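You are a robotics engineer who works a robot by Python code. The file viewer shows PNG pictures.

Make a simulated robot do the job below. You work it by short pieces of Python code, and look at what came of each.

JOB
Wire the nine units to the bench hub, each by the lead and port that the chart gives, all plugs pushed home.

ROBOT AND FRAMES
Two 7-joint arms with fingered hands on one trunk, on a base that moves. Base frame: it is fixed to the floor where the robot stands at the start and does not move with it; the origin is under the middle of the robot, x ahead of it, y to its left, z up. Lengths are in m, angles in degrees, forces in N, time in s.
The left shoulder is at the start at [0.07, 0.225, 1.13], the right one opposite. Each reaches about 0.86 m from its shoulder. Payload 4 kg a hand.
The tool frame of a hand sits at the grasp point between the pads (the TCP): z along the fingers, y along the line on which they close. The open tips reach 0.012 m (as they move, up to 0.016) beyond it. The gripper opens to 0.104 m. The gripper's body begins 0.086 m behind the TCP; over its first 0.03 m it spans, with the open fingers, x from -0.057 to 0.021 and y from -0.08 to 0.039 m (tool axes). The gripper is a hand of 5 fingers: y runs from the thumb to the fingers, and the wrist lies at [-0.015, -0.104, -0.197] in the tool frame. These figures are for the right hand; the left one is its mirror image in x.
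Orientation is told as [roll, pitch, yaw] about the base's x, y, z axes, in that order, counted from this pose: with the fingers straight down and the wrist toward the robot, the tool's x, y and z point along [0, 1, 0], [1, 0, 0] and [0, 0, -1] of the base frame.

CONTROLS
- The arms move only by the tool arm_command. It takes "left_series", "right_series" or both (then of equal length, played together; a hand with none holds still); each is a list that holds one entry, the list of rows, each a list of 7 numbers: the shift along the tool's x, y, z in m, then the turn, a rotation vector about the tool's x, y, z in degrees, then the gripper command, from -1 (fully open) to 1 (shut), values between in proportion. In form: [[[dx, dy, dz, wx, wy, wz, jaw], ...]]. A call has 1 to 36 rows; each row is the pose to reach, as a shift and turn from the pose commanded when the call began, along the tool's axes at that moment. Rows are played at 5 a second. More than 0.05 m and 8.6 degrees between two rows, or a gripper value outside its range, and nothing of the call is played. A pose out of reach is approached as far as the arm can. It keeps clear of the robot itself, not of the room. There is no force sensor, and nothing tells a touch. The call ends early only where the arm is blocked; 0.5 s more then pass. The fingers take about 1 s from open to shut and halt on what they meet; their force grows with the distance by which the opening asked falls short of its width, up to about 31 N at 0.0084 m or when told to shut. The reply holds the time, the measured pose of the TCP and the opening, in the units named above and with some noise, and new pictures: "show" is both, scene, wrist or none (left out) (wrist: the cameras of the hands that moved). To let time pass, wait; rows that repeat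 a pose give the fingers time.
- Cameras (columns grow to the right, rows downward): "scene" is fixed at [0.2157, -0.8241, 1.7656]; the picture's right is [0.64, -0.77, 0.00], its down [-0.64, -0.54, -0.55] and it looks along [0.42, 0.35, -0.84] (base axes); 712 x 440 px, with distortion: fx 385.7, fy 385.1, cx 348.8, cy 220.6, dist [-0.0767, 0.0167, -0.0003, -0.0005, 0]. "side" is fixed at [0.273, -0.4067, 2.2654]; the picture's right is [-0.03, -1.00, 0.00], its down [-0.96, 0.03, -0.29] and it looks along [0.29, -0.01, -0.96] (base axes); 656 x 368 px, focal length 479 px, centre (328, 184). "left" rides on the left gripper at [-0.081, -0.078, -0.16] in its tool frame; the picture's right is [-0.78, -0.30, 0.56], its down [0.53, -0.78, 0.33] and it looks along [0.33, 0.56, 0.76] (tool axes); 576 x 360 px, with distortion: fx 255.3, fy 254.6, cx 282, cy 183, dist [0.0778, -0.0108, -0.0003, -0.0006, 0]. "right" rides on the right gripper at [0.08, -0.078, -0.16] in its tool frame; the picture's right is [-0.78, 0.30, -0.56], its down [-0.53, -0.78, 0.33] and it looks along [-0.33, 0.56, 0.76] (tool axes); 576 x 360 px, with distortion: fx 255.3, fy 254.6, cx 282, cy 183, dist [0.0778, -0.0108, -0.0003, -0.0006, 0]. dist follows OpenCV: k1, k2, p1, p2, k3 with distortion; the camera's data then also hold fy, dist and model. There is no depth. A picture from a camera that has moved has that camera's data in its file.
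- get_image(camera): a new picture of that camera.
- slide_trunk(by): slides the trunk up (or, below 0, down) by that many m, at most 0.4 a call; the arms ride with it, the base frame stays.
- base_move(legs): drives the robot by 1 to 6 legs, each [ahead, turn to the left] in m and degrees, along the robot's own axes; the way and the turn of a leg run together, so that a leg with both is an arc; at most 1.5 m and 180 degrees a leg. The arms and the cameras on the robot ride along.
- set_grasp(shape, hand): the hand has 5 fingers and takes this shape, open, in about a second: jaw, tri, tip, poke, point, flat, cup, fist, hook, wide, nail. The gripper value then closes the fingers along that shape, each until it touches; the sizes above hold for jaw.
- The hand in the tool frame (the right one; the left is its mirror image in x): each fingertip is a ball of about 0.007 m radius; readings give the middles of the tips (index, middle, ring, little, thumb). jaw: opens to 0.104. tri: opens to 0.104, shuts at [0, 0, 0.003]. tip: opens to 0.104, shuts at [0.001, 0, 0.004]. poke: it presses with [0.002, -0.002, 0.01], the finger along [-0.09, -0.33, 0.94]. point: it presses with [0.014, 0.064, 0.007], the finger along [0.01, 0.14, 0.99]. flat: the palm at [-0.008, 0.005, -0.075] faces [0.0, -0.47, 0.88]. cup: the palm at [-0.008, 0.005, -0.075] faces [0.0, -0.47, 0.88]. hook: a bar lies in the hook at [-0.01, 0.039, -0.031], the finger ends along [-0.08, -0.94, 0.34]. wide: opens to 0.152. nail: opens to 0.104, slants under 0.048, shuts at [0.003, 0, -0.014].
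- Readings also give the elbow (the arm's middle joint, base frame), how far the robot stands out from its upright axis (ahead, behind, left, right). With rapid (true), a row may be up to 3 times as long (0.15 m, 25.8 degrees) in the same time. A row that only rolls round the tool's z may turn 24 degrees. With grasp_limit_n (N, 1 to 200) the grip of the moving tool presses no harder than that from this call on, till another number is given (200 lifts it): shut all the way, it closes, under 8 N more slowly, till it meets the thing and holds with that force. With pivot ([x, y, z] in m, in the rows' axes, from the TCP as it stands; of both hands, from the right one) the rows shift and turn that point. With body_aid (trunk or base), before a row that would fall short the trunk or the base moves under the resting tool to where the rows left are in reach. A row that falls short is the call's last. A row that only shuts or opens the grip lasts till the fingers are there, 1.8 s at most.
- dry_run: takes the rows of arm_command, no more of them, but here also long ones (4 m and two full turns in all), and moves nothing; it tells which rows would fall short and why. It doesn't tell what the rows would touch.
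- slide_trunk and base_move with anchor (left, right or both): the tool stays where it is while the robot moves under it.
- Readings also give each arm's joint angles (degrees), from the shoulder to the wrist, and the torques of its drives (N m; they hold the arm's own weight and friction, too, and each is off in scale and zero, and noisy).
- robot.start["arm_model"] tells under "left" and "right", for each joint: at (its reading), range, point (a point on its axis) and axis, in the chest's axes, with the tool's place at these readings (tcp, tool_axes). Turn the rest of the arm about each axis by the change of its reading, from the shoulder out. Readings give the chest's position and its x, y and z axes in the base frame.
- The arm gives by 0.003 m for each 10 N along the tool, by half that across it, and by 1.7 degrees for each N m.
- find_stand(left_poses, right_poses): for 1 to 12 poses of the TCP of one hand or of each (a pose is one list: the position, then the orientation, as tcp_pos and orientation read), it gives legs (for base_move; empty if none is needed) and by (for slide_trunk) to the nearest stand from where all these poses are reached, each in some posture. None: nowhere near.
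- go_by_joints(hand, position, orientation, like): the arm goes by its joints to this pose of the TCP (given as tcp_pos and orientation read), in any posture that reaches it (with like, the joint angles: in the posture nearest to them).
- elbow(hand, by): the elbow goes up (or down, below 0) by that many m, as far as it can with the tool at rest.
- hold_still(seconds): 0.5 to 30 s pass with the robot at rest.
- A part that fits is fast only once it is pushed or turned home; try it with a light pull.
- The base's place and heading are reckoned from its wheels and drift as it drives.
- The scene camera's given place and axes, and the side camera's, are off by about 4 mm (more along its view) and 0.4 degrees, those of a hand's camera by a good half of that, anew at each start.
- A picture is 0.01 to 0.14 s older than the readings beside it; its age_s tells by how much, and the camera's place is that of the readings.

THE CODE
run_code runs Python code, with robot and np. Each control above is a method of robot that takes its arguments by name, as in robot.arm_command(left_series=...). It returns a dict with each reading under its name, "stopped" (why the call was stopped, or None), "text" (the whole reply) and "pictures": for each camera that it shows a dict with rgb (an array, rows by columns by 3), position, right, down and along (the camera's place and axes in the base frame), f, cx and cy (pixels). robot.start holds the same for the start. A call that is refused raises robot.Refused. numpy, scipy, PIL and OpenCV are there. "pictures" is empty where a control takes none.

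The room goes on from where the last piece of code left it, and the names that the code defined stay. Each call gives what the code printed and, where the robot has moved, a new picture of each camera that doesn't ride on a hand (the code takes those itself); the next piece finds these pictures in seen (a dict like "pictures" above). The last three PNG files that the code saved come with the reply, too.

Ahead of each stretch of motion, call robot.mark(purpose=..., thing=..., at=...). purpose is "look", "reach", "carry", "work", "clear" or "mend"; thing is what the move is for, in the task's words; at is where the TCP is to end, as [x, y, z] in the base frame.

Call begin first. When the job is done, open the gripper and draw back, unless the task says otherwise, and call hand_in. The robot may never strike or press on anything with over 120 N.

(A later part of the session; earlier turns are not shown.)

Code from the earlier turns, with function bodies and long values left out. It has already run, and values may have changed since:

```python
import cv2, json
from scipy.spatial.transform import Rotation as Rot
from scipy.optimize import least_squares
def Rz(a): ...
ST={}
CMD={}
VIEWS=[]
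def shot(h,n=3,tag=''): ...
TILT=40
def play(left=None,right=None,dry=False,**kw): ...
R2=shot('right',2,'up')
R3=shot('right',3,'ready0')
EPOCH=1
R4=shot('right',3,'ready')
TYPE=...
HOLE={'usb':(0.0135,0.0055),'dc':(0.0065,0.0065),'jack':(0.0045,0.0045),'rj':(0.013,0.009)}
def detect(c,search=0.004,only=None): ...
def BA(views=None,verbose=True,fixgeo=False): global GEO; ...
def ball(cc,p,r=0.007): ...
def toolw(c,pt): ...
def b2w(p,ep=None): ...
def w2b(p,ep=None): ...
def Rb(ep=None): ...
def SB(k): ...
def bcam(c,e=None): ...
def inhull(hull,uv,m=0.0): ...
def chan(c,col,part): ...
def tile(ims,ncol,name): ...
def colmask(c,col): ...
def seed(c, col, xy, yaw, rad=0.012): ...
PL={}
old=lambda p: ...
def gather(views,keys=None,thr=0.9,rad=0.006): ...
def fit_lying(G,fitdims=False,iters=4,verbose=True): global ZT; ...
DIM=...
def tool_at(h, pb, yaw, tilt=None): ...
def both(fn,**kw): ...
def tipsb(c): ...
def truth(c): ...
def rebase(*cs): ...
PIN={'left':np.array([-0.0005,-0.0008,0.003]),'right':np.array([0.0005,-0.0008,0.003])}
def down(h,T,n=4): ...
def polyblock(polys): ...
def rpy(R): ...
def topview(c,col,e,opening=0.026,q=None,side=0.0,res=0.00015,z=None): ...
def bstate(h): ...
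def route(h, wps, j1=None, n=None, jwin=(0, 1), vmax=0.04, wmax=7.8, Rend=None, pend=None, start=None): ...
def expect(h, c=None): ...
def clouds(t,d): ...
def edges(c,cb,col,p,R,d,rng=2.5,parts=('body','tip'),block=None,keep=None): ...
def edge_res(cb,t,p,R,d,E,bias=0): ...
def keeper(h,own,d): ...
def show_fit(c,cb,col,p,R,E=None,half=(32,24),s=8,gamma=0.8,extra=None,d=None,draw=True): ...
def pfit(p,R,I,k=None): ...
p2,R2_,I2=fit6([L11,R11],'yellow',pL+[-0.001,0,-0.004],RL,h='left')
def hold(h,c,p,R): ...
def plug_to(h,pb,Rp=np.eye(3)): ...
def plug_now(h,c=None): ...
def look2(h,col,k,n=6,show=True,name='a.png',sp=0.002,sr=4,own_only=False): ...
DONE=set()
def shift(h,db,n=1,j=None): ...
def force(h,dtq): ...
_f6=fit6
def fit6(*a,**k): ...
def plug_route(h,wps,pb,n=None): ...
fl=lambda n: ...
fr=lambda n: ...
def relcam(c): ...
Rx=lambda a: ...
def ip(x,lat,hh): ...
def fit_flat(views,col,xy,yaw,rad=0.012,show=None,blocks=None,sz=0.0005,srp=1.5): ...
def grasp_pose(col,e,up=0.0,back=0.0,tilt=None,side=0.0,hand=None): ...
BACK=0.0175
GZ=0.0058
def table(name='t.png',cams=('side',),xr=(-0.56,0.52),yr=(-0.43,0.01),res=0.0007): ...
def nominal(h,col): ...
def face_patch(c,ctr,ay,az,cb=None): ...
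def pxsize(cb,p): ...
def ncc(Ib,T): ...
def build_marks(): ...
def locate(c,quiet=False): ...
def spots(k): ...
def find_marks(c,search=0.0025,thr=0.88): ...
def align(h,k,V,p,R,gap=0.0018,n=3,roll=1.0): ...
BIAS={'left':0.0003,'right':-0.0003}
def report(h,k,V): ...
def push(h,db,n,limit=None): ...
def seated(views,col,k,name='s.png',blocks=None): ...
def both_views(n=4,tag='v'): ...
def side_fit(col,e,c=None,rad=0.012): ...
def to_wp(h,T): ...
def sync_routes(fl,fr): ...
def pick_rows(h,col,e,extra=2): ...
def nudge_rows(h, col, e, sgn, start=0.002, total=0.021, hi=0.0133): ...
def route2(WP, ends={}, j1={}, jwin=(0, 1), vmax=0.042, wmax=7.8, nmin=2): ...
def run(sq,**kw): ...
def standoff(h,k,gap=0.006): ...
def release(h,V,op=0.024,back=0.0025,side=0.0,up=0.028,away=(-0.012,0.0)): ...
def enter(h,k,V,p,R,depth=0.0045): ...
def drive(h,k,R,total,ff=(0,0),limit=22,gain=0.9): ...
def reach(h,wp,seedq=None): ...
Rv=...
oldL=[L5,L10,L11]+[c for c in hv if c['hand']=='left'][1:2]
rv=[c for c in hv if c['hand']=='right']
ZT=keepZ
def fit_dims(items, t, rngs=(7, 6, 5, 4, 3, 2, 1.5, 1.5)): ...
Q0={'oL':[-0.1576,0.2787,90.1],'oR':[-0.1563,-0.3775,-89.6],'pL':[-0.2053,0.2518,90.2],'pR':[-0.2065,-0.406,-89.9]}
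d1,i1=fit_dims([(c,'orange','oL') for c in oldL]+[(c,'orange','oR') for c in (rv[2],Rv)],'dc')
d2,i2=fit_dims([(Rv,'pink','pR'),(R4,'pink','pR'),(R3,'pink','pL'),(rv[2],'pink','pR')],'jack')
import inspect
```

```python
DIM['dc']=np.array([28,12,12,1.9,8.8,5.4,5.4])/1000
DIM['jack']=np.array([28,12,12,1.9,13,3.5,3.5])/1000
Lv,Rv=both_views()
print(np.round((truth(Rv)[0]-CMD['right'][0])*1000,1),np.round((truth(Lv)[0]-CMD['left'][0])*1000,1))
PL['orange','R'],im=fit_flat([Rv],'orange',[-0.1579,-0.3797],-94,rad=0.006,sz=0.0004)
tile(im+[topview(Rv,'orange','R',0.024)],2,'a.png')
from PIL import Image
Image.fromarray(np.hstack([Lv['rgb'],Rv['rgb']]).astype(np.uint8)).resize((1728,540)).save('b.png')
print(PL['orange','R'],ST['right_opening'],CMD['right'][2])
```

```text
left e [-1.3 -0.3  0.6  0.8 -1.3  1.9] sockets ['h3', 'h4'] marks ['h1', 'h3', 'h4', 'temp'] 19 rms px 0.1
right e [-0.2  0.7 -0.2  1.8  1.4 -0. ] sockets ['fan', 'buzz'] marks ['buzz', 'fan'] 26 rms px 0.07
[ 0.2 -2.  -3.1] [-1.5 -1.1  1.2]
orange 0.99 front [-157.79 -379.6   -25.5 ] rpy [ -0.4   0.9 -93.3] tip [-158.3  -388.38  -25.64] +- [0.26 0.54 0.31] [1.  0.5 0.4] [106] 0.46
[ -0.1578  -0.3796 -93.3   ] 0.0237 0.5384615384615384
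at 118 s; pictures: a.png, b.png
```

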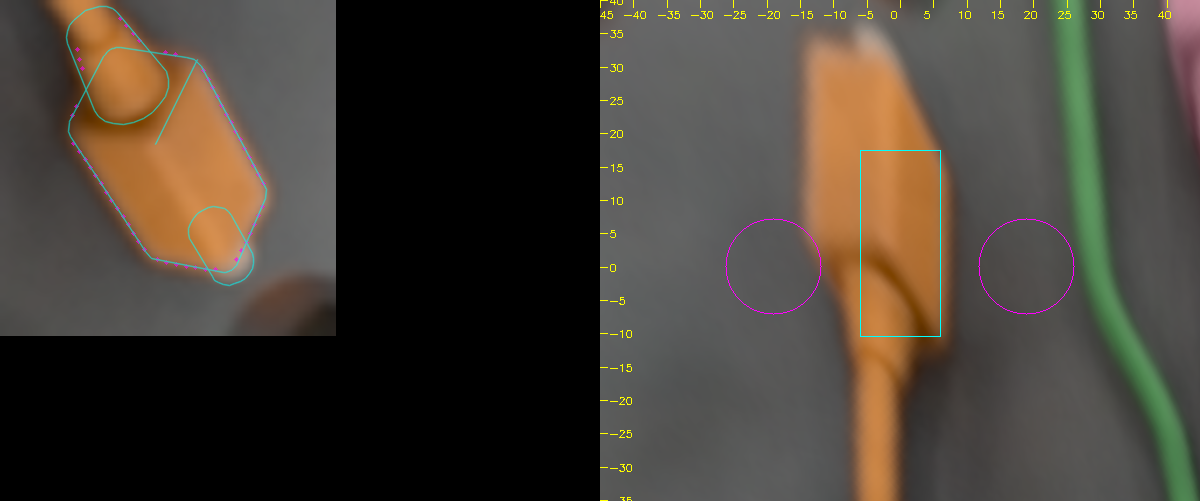

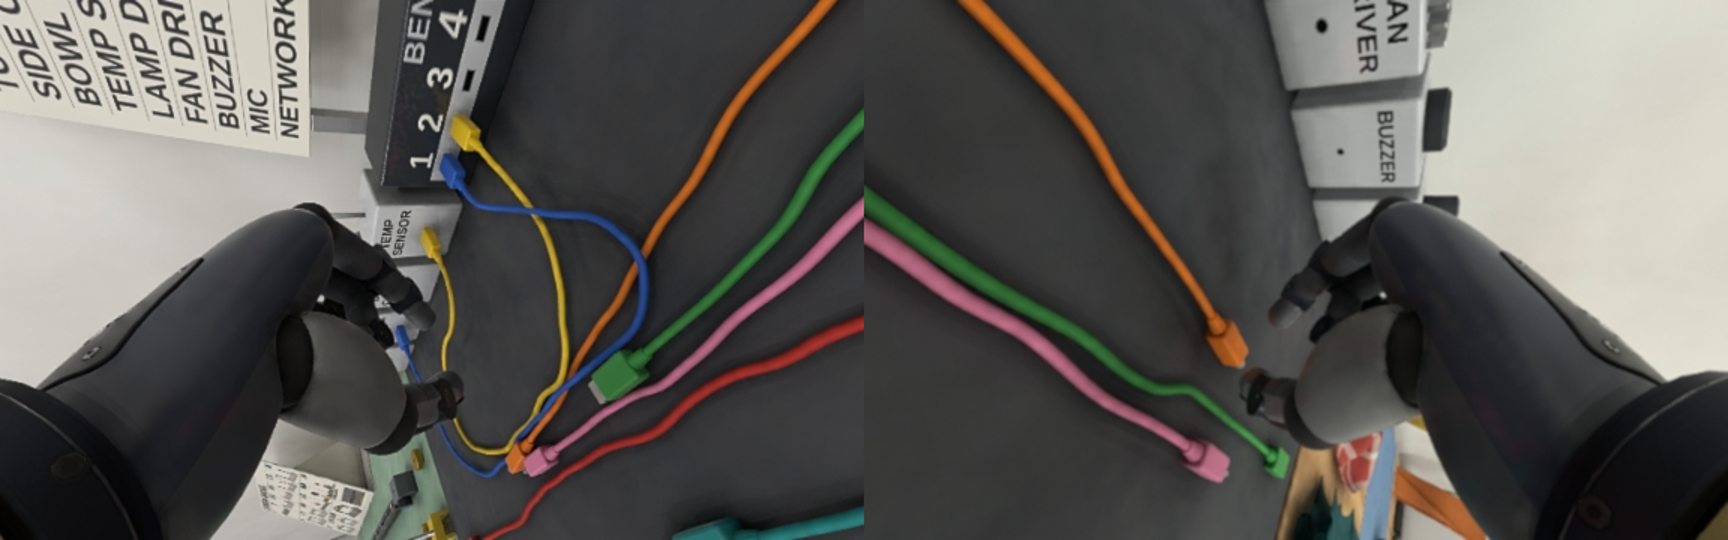

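```python
rebase(Lv,Rv)
THING='orange lead'
T=grasp_pose('orange','R',hand='right')
robot.mark(purpose='reach',thing='orange lead, plug for the LAMP DRIVER',at=T[0].tolist())
sq=pick_rows('right','orange','R')
print(len(sq))
play(right=sq,grasp_limit_n=14)
tp=np.array(ST['right_fingertips']); print(np.round(tp*1000,1), ST['right_opening'])
Rv=shot('right',4,'grip'); detect(Rv,0.003); [Rv['obs'].pop(k,None) for k in DONE]; locate(Rv)
print(np.round((truth(Rv)[0]-CMD['right'][0])*1000,1))
nominal('right','orange'); p,R=plug_now('right',Rv)
p,R,I=fit6([Rv],'orange',p,R,h='right',sp=0.003,sr=6); pfit(p,R,I); print(np.round(plug_now('right',Rv)[0]*1000,1))
tile([show_fit(Rv,I['cbs'][0],'orange',p,R,I['E'][0],half=(40,40),s=6,gamma=0.7)],1,'a.png')
```

```text
6
right t 120.4 p [ 0.719  -0.7631  0.8124] err mm [0.75 1.59 3.61] deg [-0.35 -0.24  0.21] open 0.0037 idx [-0.4 13.7  4.6] thb [  0.1 -10.8   2.9] q [69, 47, -102, 104, 18, -89, 64]
[[ -0.4  13.7   4.6]
 [ -8.3  -3.4 -46.8]
 [-24.   -7.2 -55.6]
 [-35.9  -8.2 -63. ]
 [  0.1 -10.8   2.9]] 0.0037
right e [ 0.   1.  -0.7  1.7  1.4  0.7] sockets ['buzz'] marks ['buzz', 'fan'] 23 rms px 0.08
[0.8 2.6 2.9]
front [-157.69 -377.13  -24.59] rpy [ -2.6   0.8 -92.5] tip [-158.07 -385.92  -24.72] +- [0.92 2.23 0.86] [3.2 0.8 0.8] [35] 0.23
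[-157.2 -377.   -24. ]
at 120 s; pictures: scene, side, a.png
```

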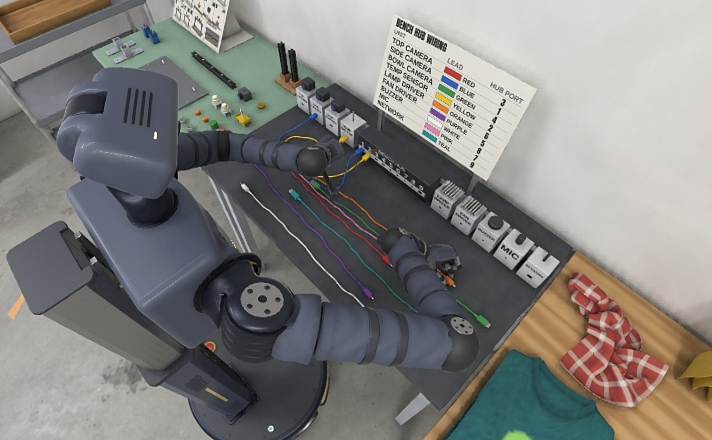

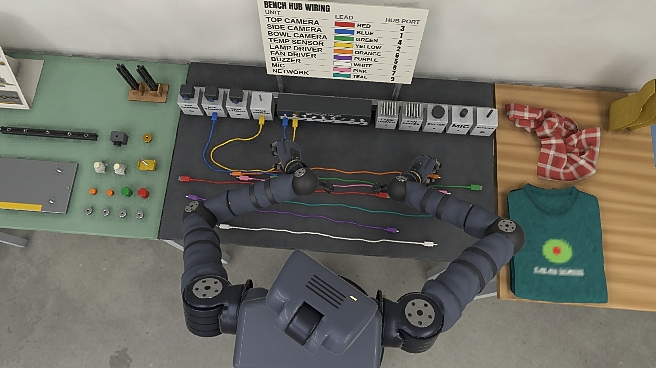

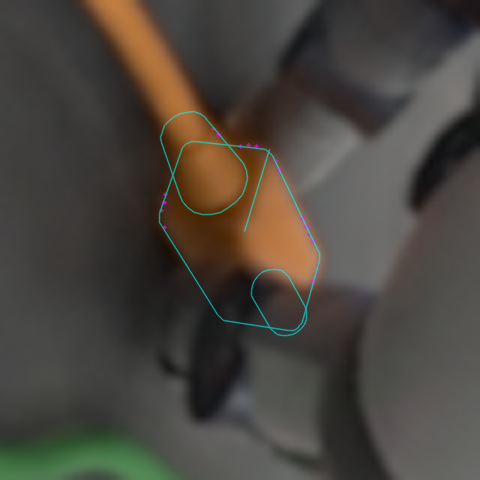

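```python
hold('right',Rv,p,R)
print(bstate('right'))
WP={'right':[(-0.150,-0.385,0.005,-92),(-0.125,-0.595,0.045,-88)],'left':[(-0.168,0.118,0.066,86),(-0.152,0.012,0.022,88)]}
sq=route2(WP,vmax=0.022)
robot.mark(purpose='carry',thing='orange lead, drawn out from under the blue lead',at=sq['right'][-1][0].tolist())
print(run(sq))
Lv,Rv=both_views()
Image.fromarray(np.hstack([Lv['rgb'],Rv['rgb']]).astype(np.uint8)).resize((1728,540)).save('b.png')
c=table()
```

```text
[ -0.1563  -0.3595  -0.0223 -93.0495  40.2187]
DRY 14 every row is in reach
left fingertips at the last pose, as now bent (base frame): [[0.788, -0.396, 0.852], [0.761, -0.418, 0.897], [0.759, -0.411, 0.913], [0.758, -0.407, 0.926], [0.749, -0.392, 0.852]]
right fingertips at the last pose, as now bent (base frame): [[0.733, -1.005, 0.872], [0.718, -0.976, 0.917], [0.714, -0.984, 0.934], [0.713, -0.988, 0.946], [0.708, -1.002, 0.873]]
left t 123.8 p [ 0.7682 -0.3952  0.8555] err mm [ 1.32  1.6  -0.49] deg [ 0.05  0.3  -0.29] open 0.0257 idx [ 0.3 18.4  3.6] thb [ -1.8 -20.5   3.7] q [48, 2, -70, 85, -8, -112, 39]
right t 123.8 p [ 0.7193 -1.0016  0.8771] err mm [-2.75 -2.   -1.89] deg [ 0.4  -0.03 -0.29] open 0.0071 idx [ 0.3 10.9  3.9] thb [  0.1 -10.8   2.9] q [76, 73, -99, 92, 26, -52, 37]
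True
left e [ 0.1  0.5  0.6 -1.  -1.7  0.4] sockets ['h3', 'h4', 'h5', 'h6', 'h7'] marks ['h3', 'h4', 'h5', 'h6'] 12 rms px 0.19
right e [ 0.2 -0.1  0.7  0.2 -1.3 -0.5] sockets ['net'] marks ['net'] 3 rms px 0.05
at 124 s; pictures: scene, side, b.png, t.png
```

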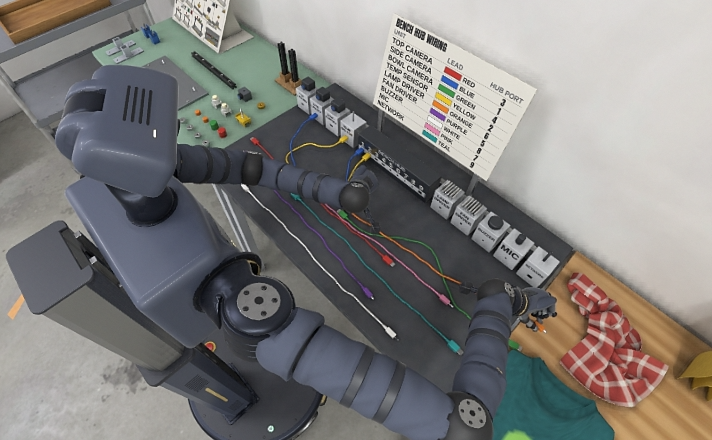

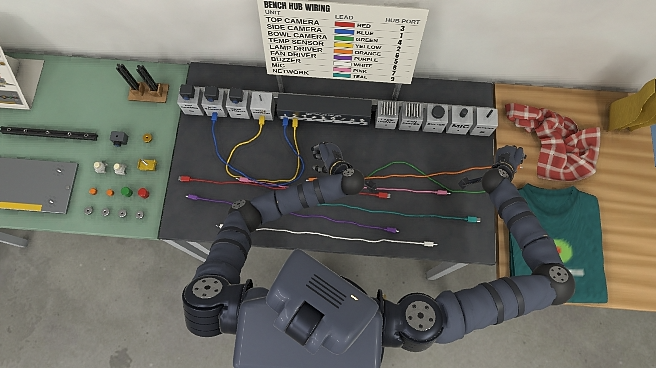

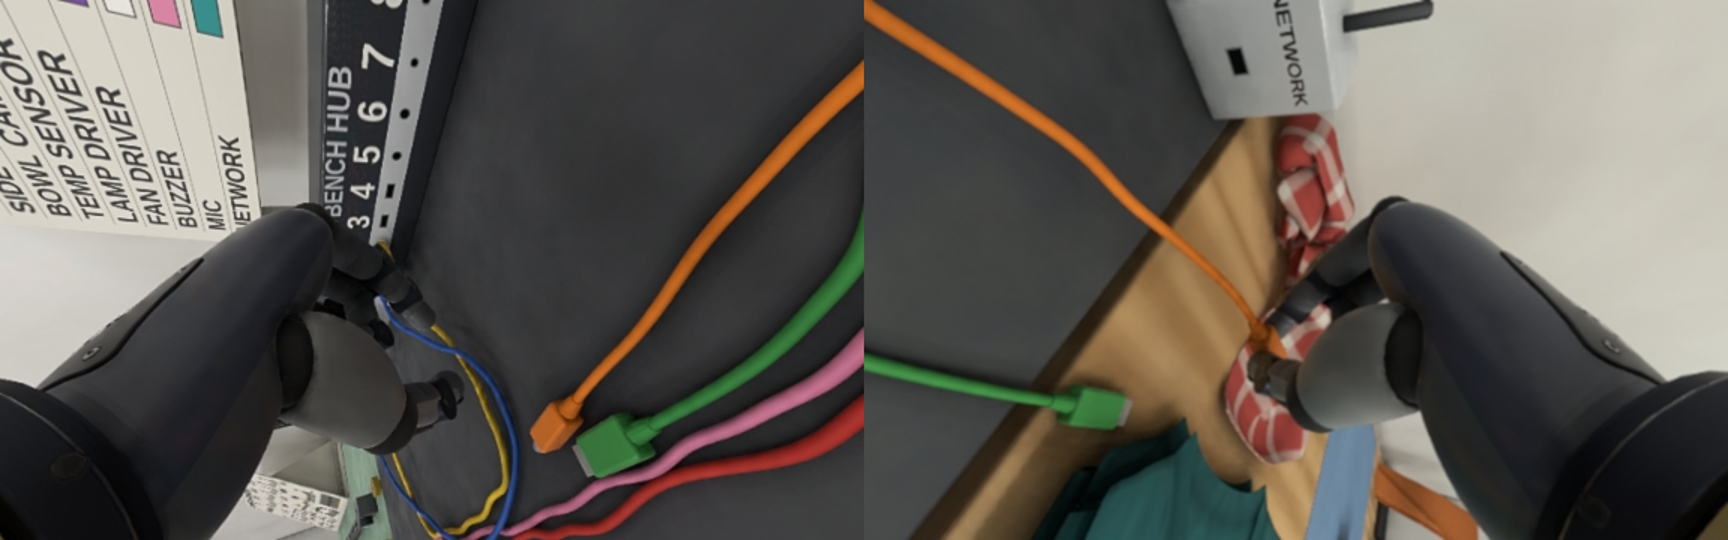

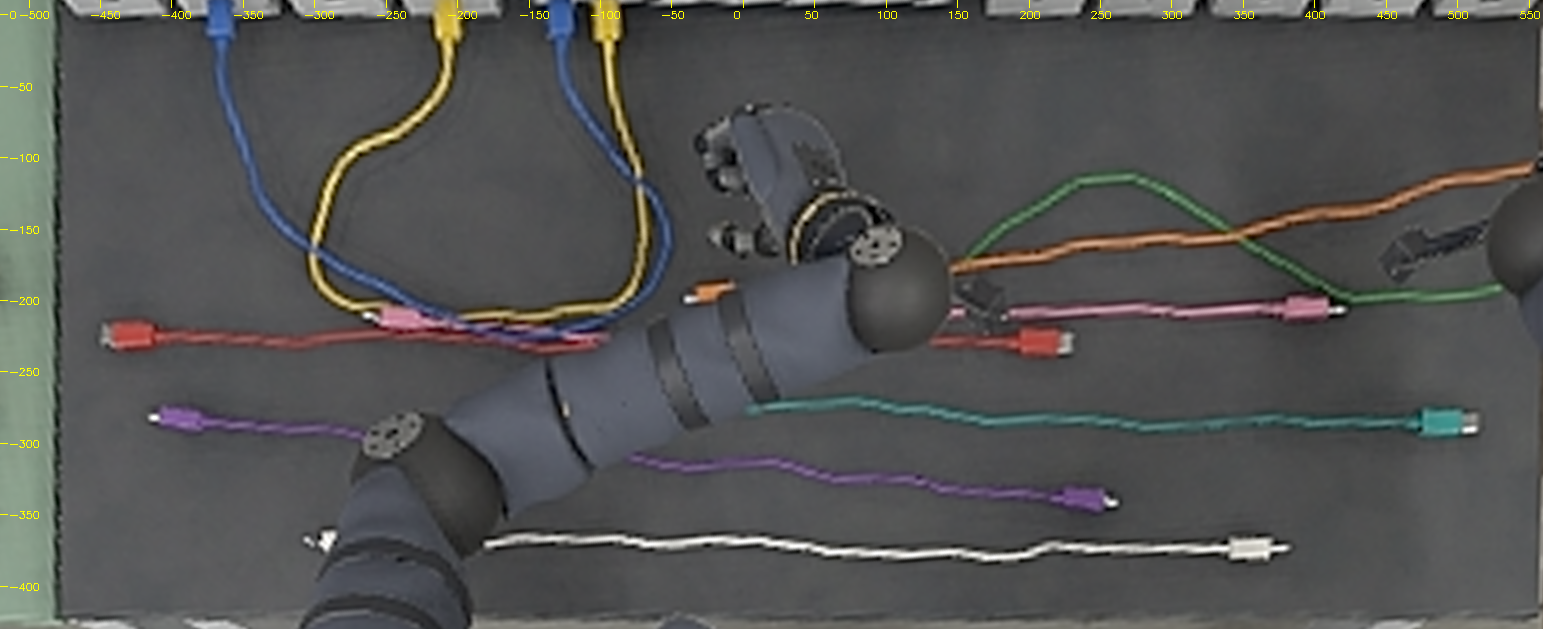

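```python
p,R=plug_now('right',Rv); print(np.round(p*1000,1),rpy(R))
p,R,I=fit6([Rv],'orange',p,R,h='right',sp=0.004,sr=10); pfit(p,R,I)
im0=show_fit(Rv,I['cbs'][0],'orange',p,R,I['E'][0],half=(30,30),s=7,gamma=0.7)
im1=show_fit(Rv,I['cbs'][0],'orange',p,R,draw=False,half=(30,30),s=7,gamma=0.7)
tile([im0,im1],2,'a.png')
print(np.round(np.array(ST['right_fingertips'])*1000,1))
PL['orange','L'],ia=fit_flat([Lv],'orange',[-0.196,0.028],100,rad=0.014)
PL['green','L'],ib=fit_flat([Lv],'green',[-0.21,0.005],95,rad=0.02)
tile(ia+ib+[topview(Lv,'orange','L',0.024)],3,'b.png')
```

```text
[-127.2 -615.1   41.3] [ -2.7   1.4 -87.7]
front [-128.1  -614.7    39.78] rpy [-10.1   0.5 -90.2] tip [-128.13 -623.5    39.71] +- [1.53 3.05 1.28] [7.5 1.1 1.5] [28] 0.42
[[  0.3  10.9   3.9]
 [ -7.2  -3.5 -58.9]
 [-24.7  -5.1 -65.7]
 [-36.9  -6.2 -70.1]
 [  0.1 -10.8   2.9]]
orange 0.98 front [-198.92   30.19  -26.13] rpy [-0.8  1.7 96.5] tip [-199.91   38.93  -26.38] +- [0.16 0.56 0.34] [0.7 0.5 0.2] [118] 0.5
green 0.96 front [-214.32    4.22  -27.59] rpy [-1.7  1.  88.9] tip [-214.13   14.01  -27.76] +- [0.12 0.44 0.33] [0.5 0.6 0.1] [170] 0.5
at 124 s; pictures: a.png, b.png
```

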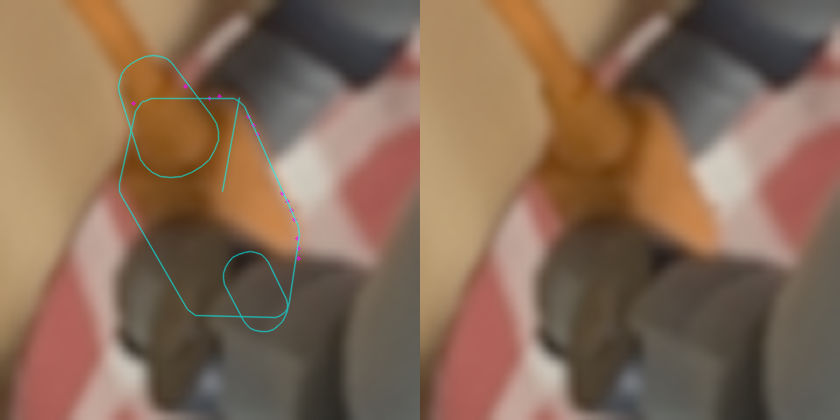

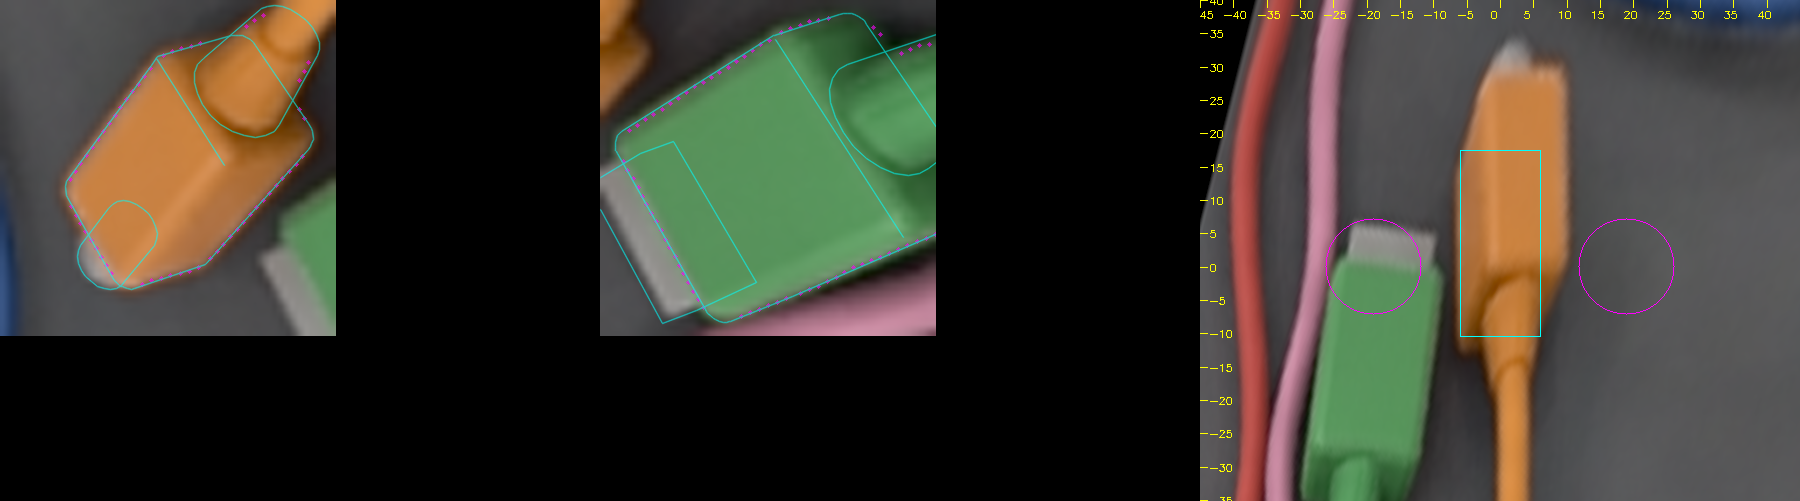

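```python
PL['orange','L'][2]=94.0
sq=nudge_rows('left','orange','L',-1,hi=0.0148)
print(len(sq)); 
robot.mark(purpose='reach',thing='orange lead, plug for hub port 6',at=sq[-1][0].tolist())
print(run({'left':sq}))
Lv=shot('left',4,'pre'); detect(Lv,0.003); [Lv['obs'].pop(k,None) for k in DONE]; locate(Lv)
print(bstate('left'), np.round((truth(Lv)[0]-CMD['left'][0])*1000,1))
q,ia=fit_flat([Lv],'orange',[-0.184,0.031],94,rad=0.008)
tile(ia+[topview(Lv,'orange','L',0.024,q=q)],3,'b.png')
Image.fromarray(Lv['rgb'].astype(np.uint8)).resize((1152,720)).save('a.png')
```

```text
15
DRY 15 every row is in reach
left fingertips at the last pose, as now bent (base frame): [[0.763, -0.389, 0.805], [0.739, -0.414, 0.85], [0.736, -0.406, 0.866], [0.735, -0.402, 0.879], [0.724, -0.388, 0.805]]
left t 127.0 p [ 0.7439 -0.3928  0.8104] err mm [ 1.17 -1.19  1.61] deg [ 0.21  0.19 -0.49] open 0.0258 idx [-0.3 18.2  4.5] thb [  1.  -21.1   2.6] q [38, -2, -64, 81, -20, -111, 40]
True
left e [-0.1  0.7  0.1 -1.1 -1.   0.7] sockets ['h3', 'h4', 'h5', 'h6'] marks ['h3', 'h4', 'h5', 'h6'] 12 rms px 0.22
[-0.1768  0.0142 -0.0252 94.     40.    ] [ 1.  -0.5  1.7]
orange 0.86 front [-181.76   30.85  -25.55] rpy [ 0.6  0.3 91.3] tip [-181.96   39.65  -25.6 ] +- [0.43 1.   0.35] [1.1 0.5 0.5] [67] 0.42
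at 127 s; pictures: scene, side, b.png, a.png
```

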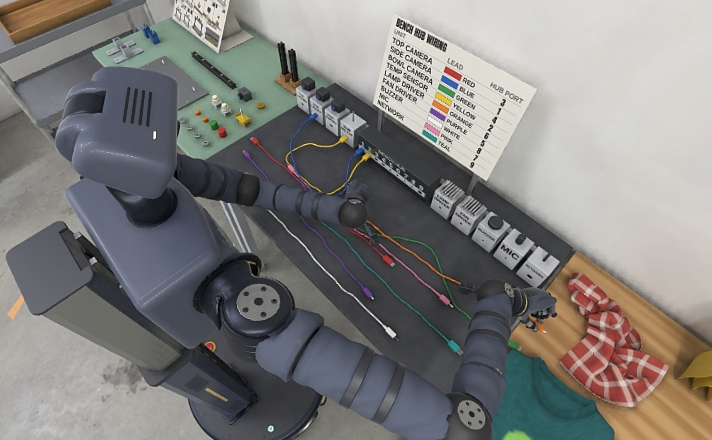

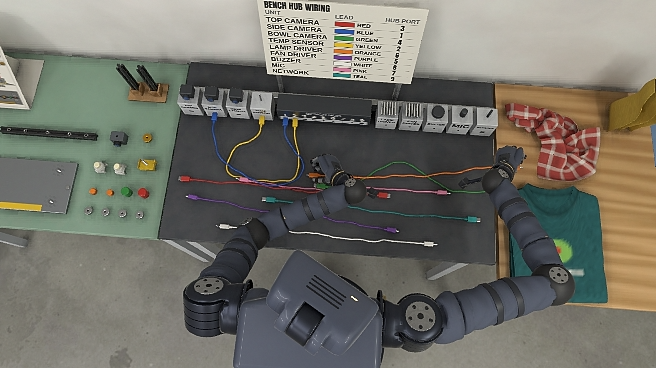

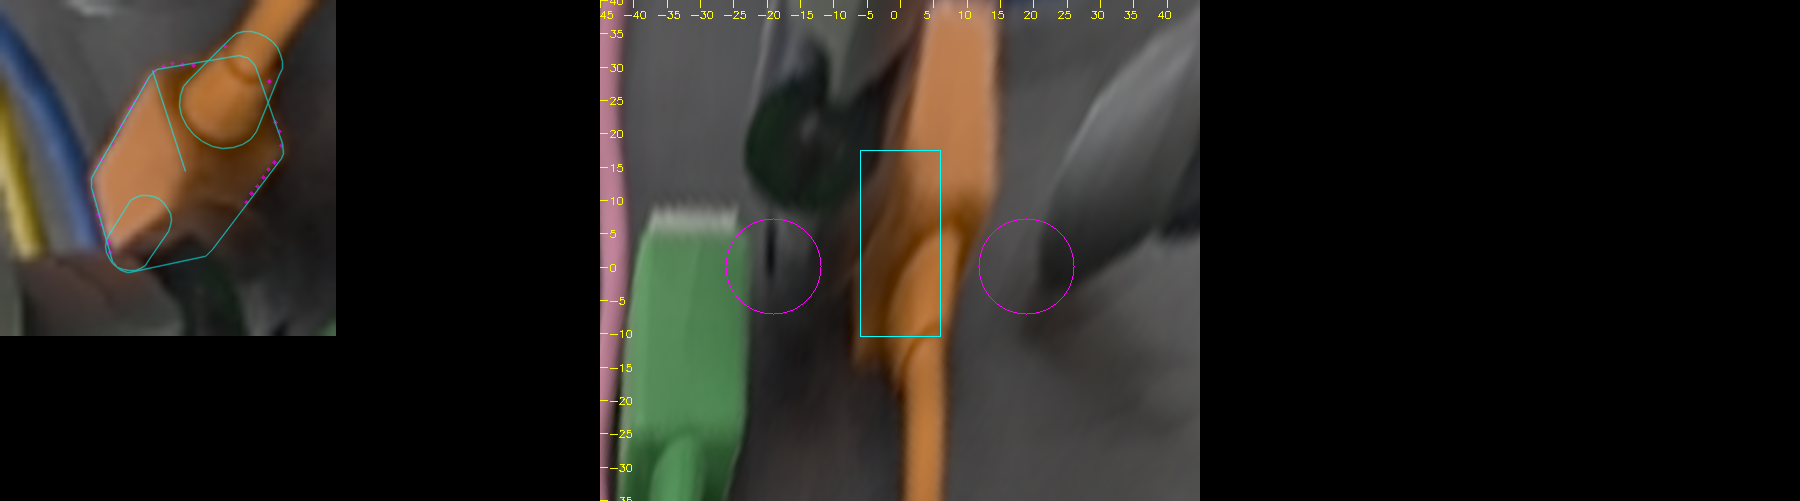

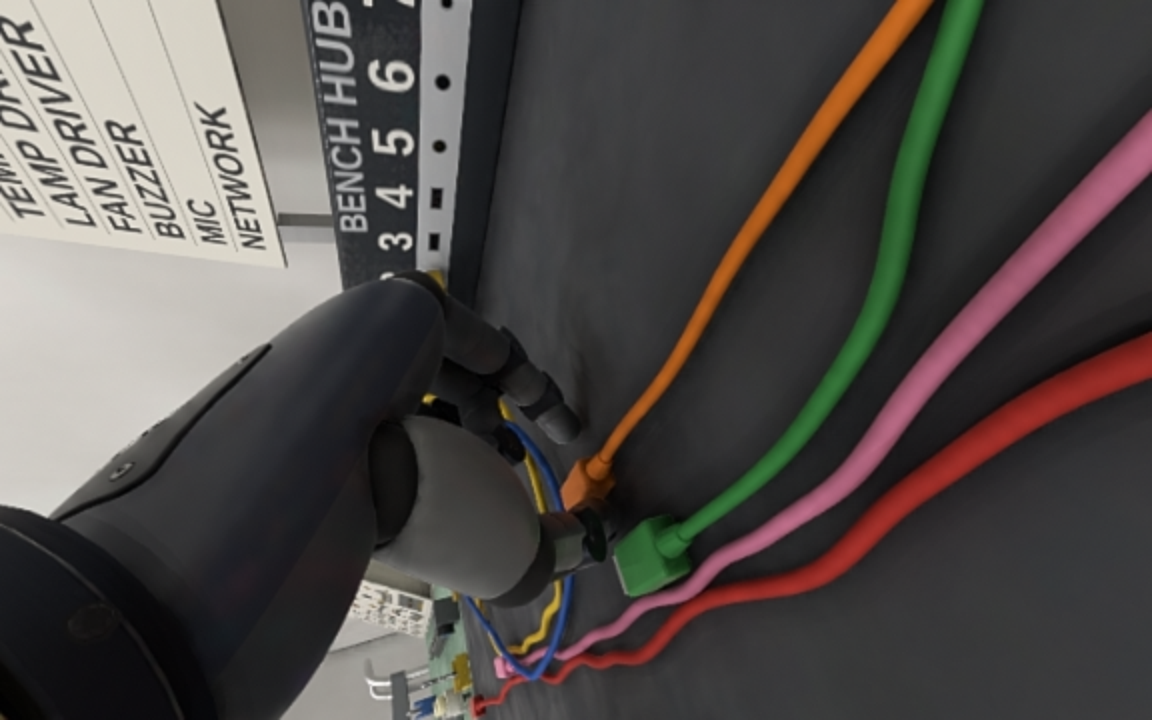

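```python
p0,R0_,j=CMD['left']
play(left=[(p0,R0_,1.0)]*2,grasp_limit_n=14)
def gripcheck(h,col,name='a.png',sp=0.003,sr=6):
    c=shot(h,4,'grip'); detect(c,0.003); [c['obs'].pop(k,None) for k in DONE]; locate(c)
    print('hand off',np.round((truth(c)[0]-CMD[h][0])*1000,1),'tips',np.round((c['tips'][0,1]-c['tips'][4,1])*1000,1))
    nominal(h,col); p,R=plug_now(h,c); print('nominal',np.round(p*1000,1),rpy(R))
    p,R,I=fit6([c],col,p,R,h=h,sp=sp,sr=sr); pfit(p,R,I)
    kw=dict(half=(30,30),s=6,gamma=0.7)
    return c,p,R,[show_fit(c,I['cbs'][0],col,p,R,I['E'][0],**kw),show_fit(c,I['cbs'][0],col,p,R,draw=False,**kw)]
Lv,p,R,ims=gripcheck('left','orange'); tile(ims,2,'a.png')
```

```text
left t 128.1 p [ 0.7464 -0.3928  0.8126] err mm [ 3.67 -1.19  3.81] deg [ 0.08 -0.31 -0.69] open 0.0073 idx [-1.  14.3  4.4] thb [  0.9 -12.7   3.9] q [38, -2, -64, 81, -20, -111, 40]
left e [ 0.5 -0.1  0.7 -2.6 -1.9 -0.7] sockets ['h3', 'h4', 'h5', 'h6'] marks ['h3', 'h4', 'h5', 'h6'] 12 rms px 0.21
hand off [ 4.2 -1.3  4.5] tips 27.0
nominal [-173.4   30.9  -22.5] [-0.4  0.  93.3]
front [-171.52   31.26  -25.55] rpy [ 1.3  0.2 89.7] tip [-171.48   40.06  -25.58] +- [0.85 2.06 0.72] [2.6 0.7 0.7] [38] 0.48
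at 128 s; pictures: scene, side, a.png
```

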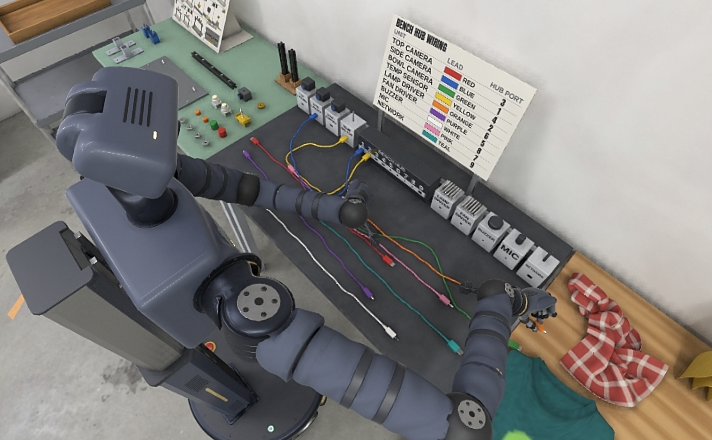

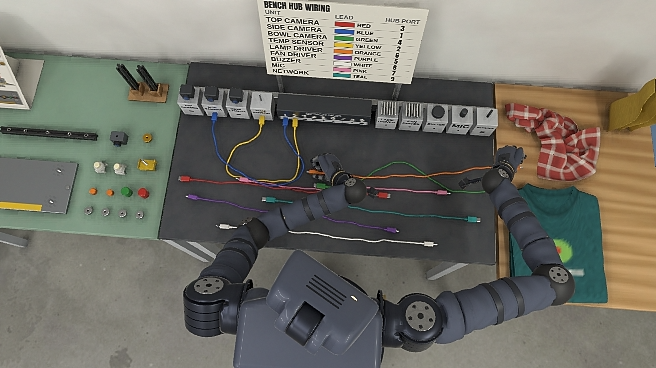

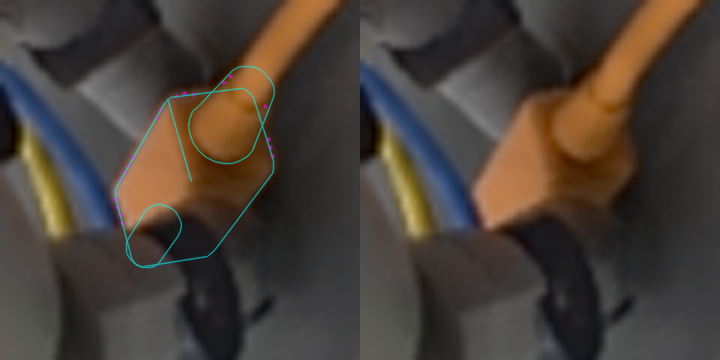

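```python
tp,tR=truth(Lv); print('tips',np.round([w2b(tp+tR@Lv['tips'][i])*1000 for i in(0,4)],1),PIN)
robot.mark(purpose='carry',thing='orange lead, plug for hub port 6',at=(CMD['left'][0]+[0,0,0.03]).tolist())
sq=route('left',[(-0.174,0.011,-0.012,92),(-0.166,0.006,0.006,89)],vmax=0.008)
play(left=sq)
Lv,p,R,ims=gripcheck('left','orange'); tile(ims,2,'a.png')
```

```text
tips [[-157.3   14.8  -22. ]
 [-184.3   14.4  -20.5]] {'left': array([-0.0005, -0.0008,  0.003 ]), 'right': array([ 0.0005, -0.0008,  0.003 ])}
left t 129.8 p [ 0.753  -0.4007  0.8393] err mm [ 0.71  0.39 -0.69] deg [ 0.03  0.2  -0.19] open 0.0032 idx [-0.6  9.7  4.9] thb [ -3.3 -12.3   3. ] q [41, -1, -65, 85, -17, -111, 36]
left e [ 0.3  0.8 -0.1 -0.5 -0.4 -0.1] sockets ['h3', 'h4', 'h5', 'h6', 'h7'] marks ['h3', 'h4', 'h5', 'h6'] 11 rms px 0.19
hand off [ 1.   1.2 -0.8] tips 22.0
nominal [-164.8   24.8    3.4] [ 0.2  0.  88.8]
front [-162.8    24.29   -1.84] rpy [-6.8  5.  90.9] tip [-162.94   33.06   -2.61] +- [1.45 1.74 1.01] [2.6 1.6 2. ] [39] 0.61
at 130 s; pictures: scene, side, a.png
```

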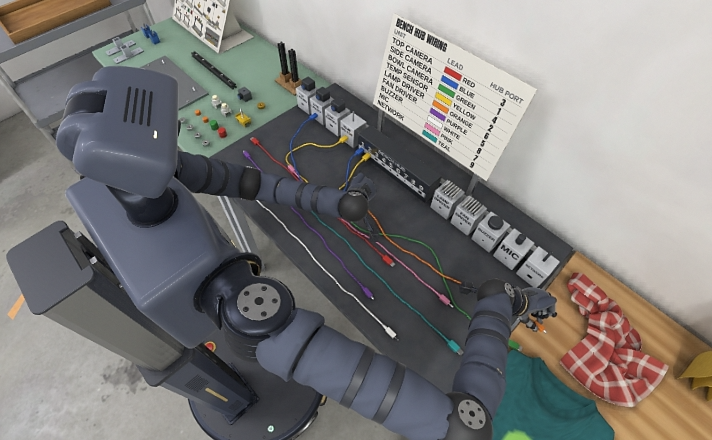

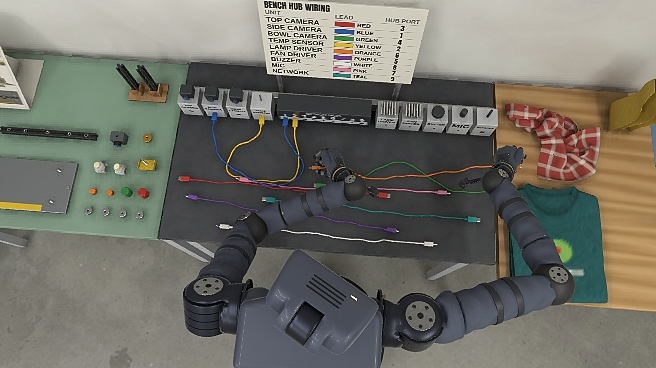

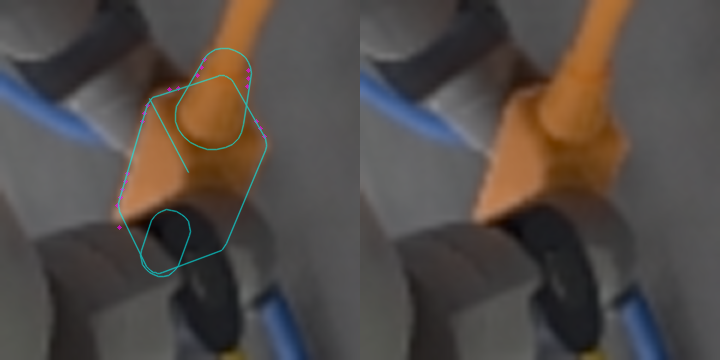

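```python
Lv2=shot('left',8,'grip'); detect(Lv2,0.003); [Lv2['obs'].pop(k,None) for k in DONE]; locate(Lv2)
ims=[]
for ro,pi,ya in[(-7,5,91),(-15,0,100),(-15,10,100),(0,-5,100)]:
    R0=Rz(ya)@Ry(pi)@Rx(ro); p0=np.array([-0.1628,0.0243,-0.0018])
    p2,R2,I=fit6([Lv2],'orange',p0,R0,h='left',sp=0.004,sr=15,rng0=3.5,iters=9); pfit(p2,R2,I)
    tp,tR=truth(Lv2); print('  tips in plug frame',np.round([R2.T@(w2b(tp+tR@Lv2['tips'][i])-p2)*1000 for i in(0,4)],1).tolist())
    ims.append(show_fit(Lv2,I['cbs'][0],'orange',p2,R2,I['E'][0],half=(28,28),s=7,gamma=0.7))
ims.append(show_fit(Lv2,I['cbs'][0],'orange',p2,R2,draw=False,half=(28,28),s=7,gamma=0.6))
tile(ims,3,'a.png')
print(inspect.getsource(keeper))
```

```text
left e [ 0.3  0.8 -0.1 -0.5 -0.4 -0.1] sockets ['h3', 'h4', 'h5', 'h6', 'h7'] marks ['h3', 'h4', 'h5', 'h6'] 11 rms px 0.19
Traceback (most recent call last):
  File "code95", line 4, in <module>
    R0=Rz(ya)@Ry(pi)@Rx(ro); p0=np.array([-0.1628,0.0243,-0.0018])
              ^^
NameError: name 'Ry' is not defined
at 130 s; pictures: none, as the robot has not moved
```

```python
Ry=lambda a:Rot.from_euler('y',a,degrees=True).as_matrix()
ims=[]
for ro,pi,ya in[(-7,5,91),(-15,0,100),(-15,10,100),(0,-5,100)]:
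    R0=Rz(ya)@Ry(pi)@Rx(ro); p0=np.array([-0.1628,0.0243,-0.0018])
    p2,R2,I=fit6([Lv2],'orange',p0,R0,h='left',sp=0.004,sr=15,rng0=3.5,iters=9); pfit(p2,R2,I)
    tp,tR=truth(Lv2); print('  tips in plug frame',np.round([R2.T@(w2b(tp+tR@Lv2['tips'][i])-p2)*1000 for i in(0,4)],1).tolist())
    ims.append(show_fit(Lv2,I['cbs'][0],'orange',p2,R2,I['E'][0],half=(28,28),s=7,gamma=0.7))
ims.append(show_fit(Lv2,I['cbs'][0],'orange',p2,R2,draw=False,half=(28,28),s=7,gamma=0.6))
tile(ims,3,'a.png')
```

```text
front [-163.89   24.2    -1.39] rpy [-5.7  3.9 93.6] tip [-164.44   32.96   -2.  ] +- [5.21 3.02 3.31] [3.4 6.7 8.6] [23] 0.18
  tips in plug frame [[-16.9, -8.6, 3.1], [-18.3, 13.5, 5.0]]
front [-162.52   26.89   -2.34] rpy [-7.3  3.1 93.7] tip [-163.09   35.65   -2.82] +- [1.4  2.56 1.06] [2.9 1.3 1.1] [37] 0.49
  tips in plug frame [[-19.4, -7.3, 4.1], [-20.8, 14.8, 6.6]]
front [-159.64   24.69   -4.11] rpy [-8.3  9.2 85. ] tip [-158.88   33.35   -5.52] +- [2.16 2.78 1.48] [2.3 2.9 2.7] [27] 0.3
  tips in plug frame [[-17.0, -7.1, 4.1], [-21.7, 14.5, 6.3]]
front [-162.45   26.48   -2.31] rpy [-6.2  3.4 93.1] tip [-162.92   35.25   -2.83] +- [1.33 2.15 1.  ] [2.9 1.3 1.5] [36] 0.5
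  tips in plug frame [[-19.0, -7.3, 4.1], [-20.6, 14.8, 6.2]]
at 130 s; pictures: a.png
```

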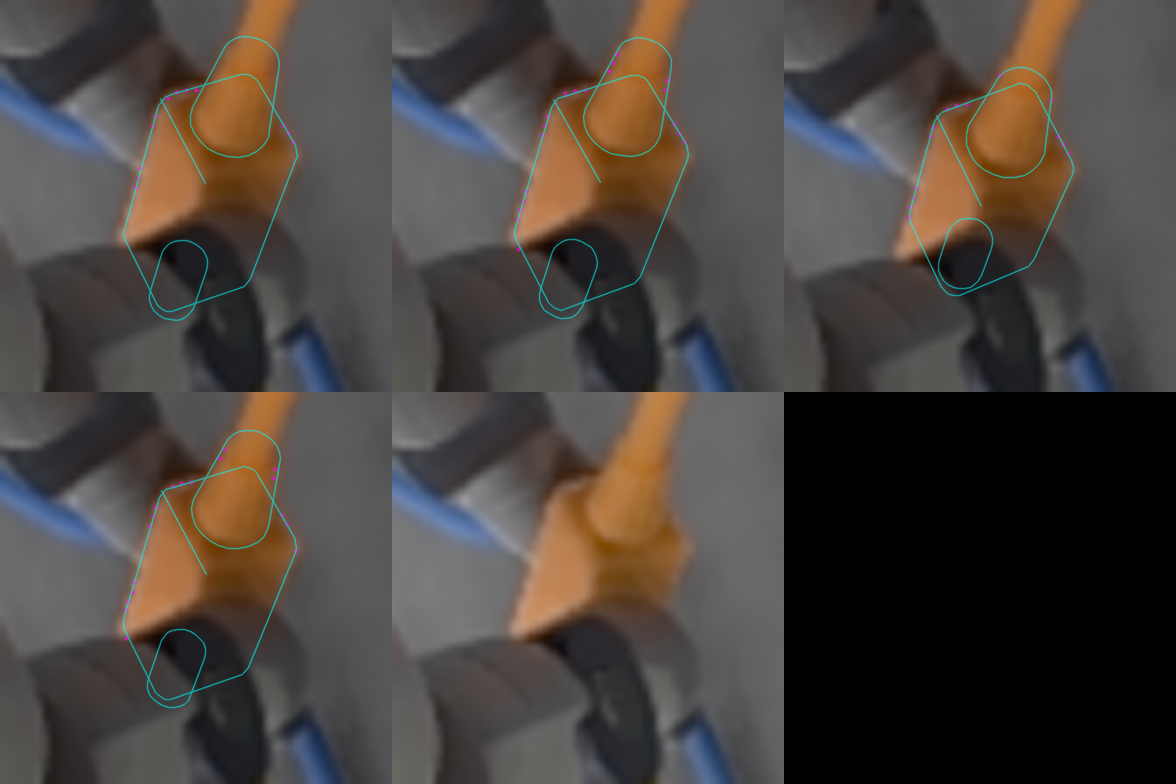

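```python
src=inspect.getsource(_f6)
src=src.replace("def fit6(","def _f6(").replace("x[:3]/sp,x[3:6]/sr,x[6:]/soff])","x[:3]/sp,x[3:6]/sr,x[6:]/soff,prior(p,R) if prior else []])")
import linecache
def define(src,name):
    linecache.cache[name]=(len(src),None,src.splitlines(True),name); exec(compile(src,name,'exec'),globals())
define(src,'f6v2')
def tipsb(c):
    tp,tR=truth(c); return np.array([w2b(tp+tR@c['tips'][i]) for i in(0,4)])
def midprior(c,s=0.0008):
    m=tipsb(c).mean(0); return lambda p,R:[(R[:,1]@(m-p))/s]
ims=[]
for c,h,st in((Lv2,'left',(np.array([-0.1655,0.022,0.001]),Rz(94)@Ry(3)@Rx(-6))),(Rv,'right',(np.array([-0.1281,-0.6147,0.040]),Rz(-90)@Rx(-6)))):
    p2,R2,I=fit6([c],'orange',*st,h=h,sp=0.004,sr=12,rng0=3.0,iters=9,prior=midprior(c)); pfit(p2,R2,I)
    print('  tips in plug frame',np.round((tipsb(c)-p2)@R2*1000,1).tolist())
    ims.append(show_fit(c,I['cbs'][0],'orange',p2,R2,I['E'][0],half=(28,28),s=7,gamma=0.7))
    globals()['fit_'+h]=(p2,R2)
tile(ims,2,'a.png')
```

```text
front [-165.41   21.06    0.11] rpy [-5.   4.2 92.4] tip [-165.77   29.83   -0.53] +- [0.96 1.37 0.73] [2.5 1.3 1.5] [38] 0.57
  tips in plug frame [[-13.5, -10.4, 1.7], [-15.4, 11.7, 3.3]]
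front [-127.59 -615.72   39.48] rpy [-12.5   0.2 -90.3] tip [-127.63 -624.52   39.45] +- [0.8  1.27 0.77] [8.8 0.9 1.5] [26] 0.33
  tips in plug frame [[-18.0, 10.9, 6.2], [-17.7, -10.5, 2.4]]
at 130 s; pictures: a.png
```

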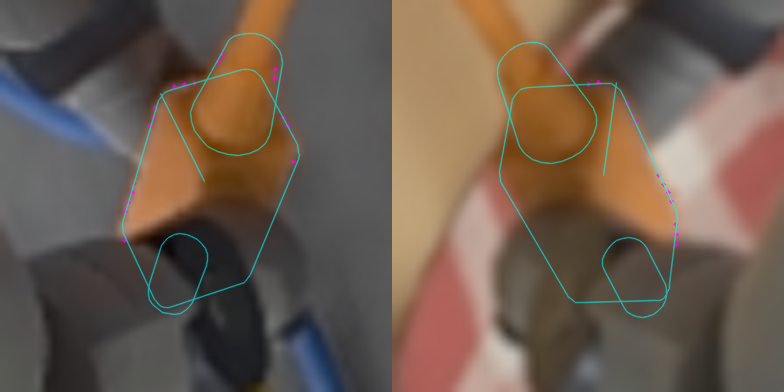

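```python
last=None
for c in VIEWS:
    if c['tag'] in('obs','ins') and c['epoch']==EPOCH:
        w=np.round(to_wp(c['hand'],(c['tp'],c['tR'])),3)
        if c['tag']=='obs' and (last is None or np.abs(w-last)[:3].max()>0.01): print(c['id'],c['hand'],w,'| ins',wi); last=w
        if c['tag']=='ins': wi=w
hold('left',Lv2,np.array([-0.1642,0.0235,-0.001]),Rz(92.5)@Ry(3.5)@Rx(-2))
hold('right',Rv,fit_right[0],Rz(-90)@Rx(-3))
WP={'left':[(-0.205,0.02,0.11,72),(-0.20,0.0,0.16,38),(-0.11,-0.025,0.075,5)],
    'right':[(-0.20,-0.55,0.12,-72),(-0.20,-0.40,0.16,-35),(-0.115,-0.285,0.08,5),(-0.05,-0.245,0.012,0)]}
sq=route2(WP,ends={'left':standoff('left','h6')},vmax=0.035)
print(len(sq['left'])); d=play(**sq,dry=True)
print(to_wp('left',standoff('left','h6')))
```

```text
22 left [-0.044  0.301  0.02  -0.187 39.9  ] | ins [-0.032  0.09   0.003 -1.187 41.782]
38 right [-0.043 -0.01   0.026  0.013 39.801] | ins [-0.034  0.203  0.007 -5.187 42.806]
67 left [-0.035  0.357  0.004 -0.187 40.   ] | ins [-0.043  0.124  0.003  0.113 39.8  ]
77 right [-0.038  0.128  0.034  1.513 38.269] | ins [-0.034  0.357  0.004 -0.187 40.2  ]
24
DRY 24 every row is in reach
left fingertips at the last pose, as now bent (base frame): [[0.881, -0.462, 0.834], [0.847, -0.444, 0.887], [0.855, -0.443, 0.903], [0.859, -0.445, 0.914], [0.882, -0.439, 0.835]]
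right fingertips at the last pose, as now bent (base frame): [[0.838, -0.65, 0.838], [0.803, -0.659, 0.892], [0.812, -0.662, 0.908], [0.818, -0.664, 0.919], [0.835, -0.671, 0.839]]
(np.float64(-0.03130740955899537), np.float64(-0.029509648743205875), np.float64(0.005279446725653503), np.float64(-3.6783855720326577), np.float64(43.39280388911944))
at 130 s; pictures: scene, side
```

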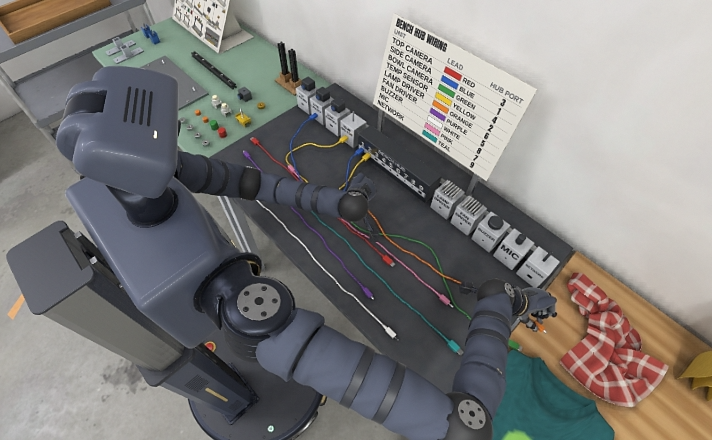

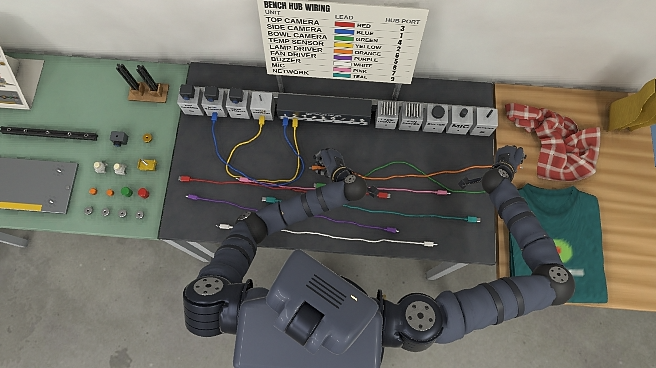

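```python
GreenRv=Rv
THING='orange lead into hub port 6'
robot.mark(purpose='carry',thing='orange lead to hub port 6 and the LAMP DRIVER',at=sq['left'][-1][0].tolist())
r=play(**sq)
V,p,R,I=look2('left','orange','h6',sp=0.004,sr=7); report('left','h6',V)
Image.fromarray(np.hstack([V[0]['rgb'],V[1]['rgb']]).astype(np.uint8)).resize((1728,540)).save('b.png')
c=table()
```

```text
left t 135.1 p [ 0.8815 -0.4519  0.8397] err mm [ 2.09 -0.63  0.56] deg [-0.18  0.07 -0.21] open 0.005 idx [-0.7 11.3  5.8] thb [ -1.3 -10.7   3.3] q [44, 16, -50, 78, 51, -46, -71]
right t 135.1 p [ 0.8362 -0.6607  0.8412] err mm [ 0.52  0.76 -4.79] deg [-0.57  0.27 -0.09] open 0.0053 idx [ 0.5 11.7  5.5] thb [ -0.3 -10.6   3.4] q [72, 52, -97, 86, 110, -20, -91]
left e [-0.6  0.5  0.5 -0.7 -1.6  0.9] sockets ['h4', 'h5', 'lamp', 'fan'] marks ['fan', 'h5', 'lamp'] 24 rms px 0.15
right e [-0.5  0.5 -1.  -2.1 -0.3 -1.4] sockets ['h7', 'h8', 'fan'] marks ['fan', 'h5', 'h6'] 14 rms px 0.18
front [-12.78  -0.27   1.17] rpy [ 2.1 -2.5  2.4] tip [-4.    0.11  1.55] +- [0.26 0.45 0.31] [2.3 0.4 0.7] [40, 38] 0.39
   by hand pose [-13.26  -0.03   1.1 ] commanded [-14.8  -0.    0. ]
at 135 s; pictures: scene, side, a.png, b.png, t.png
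```

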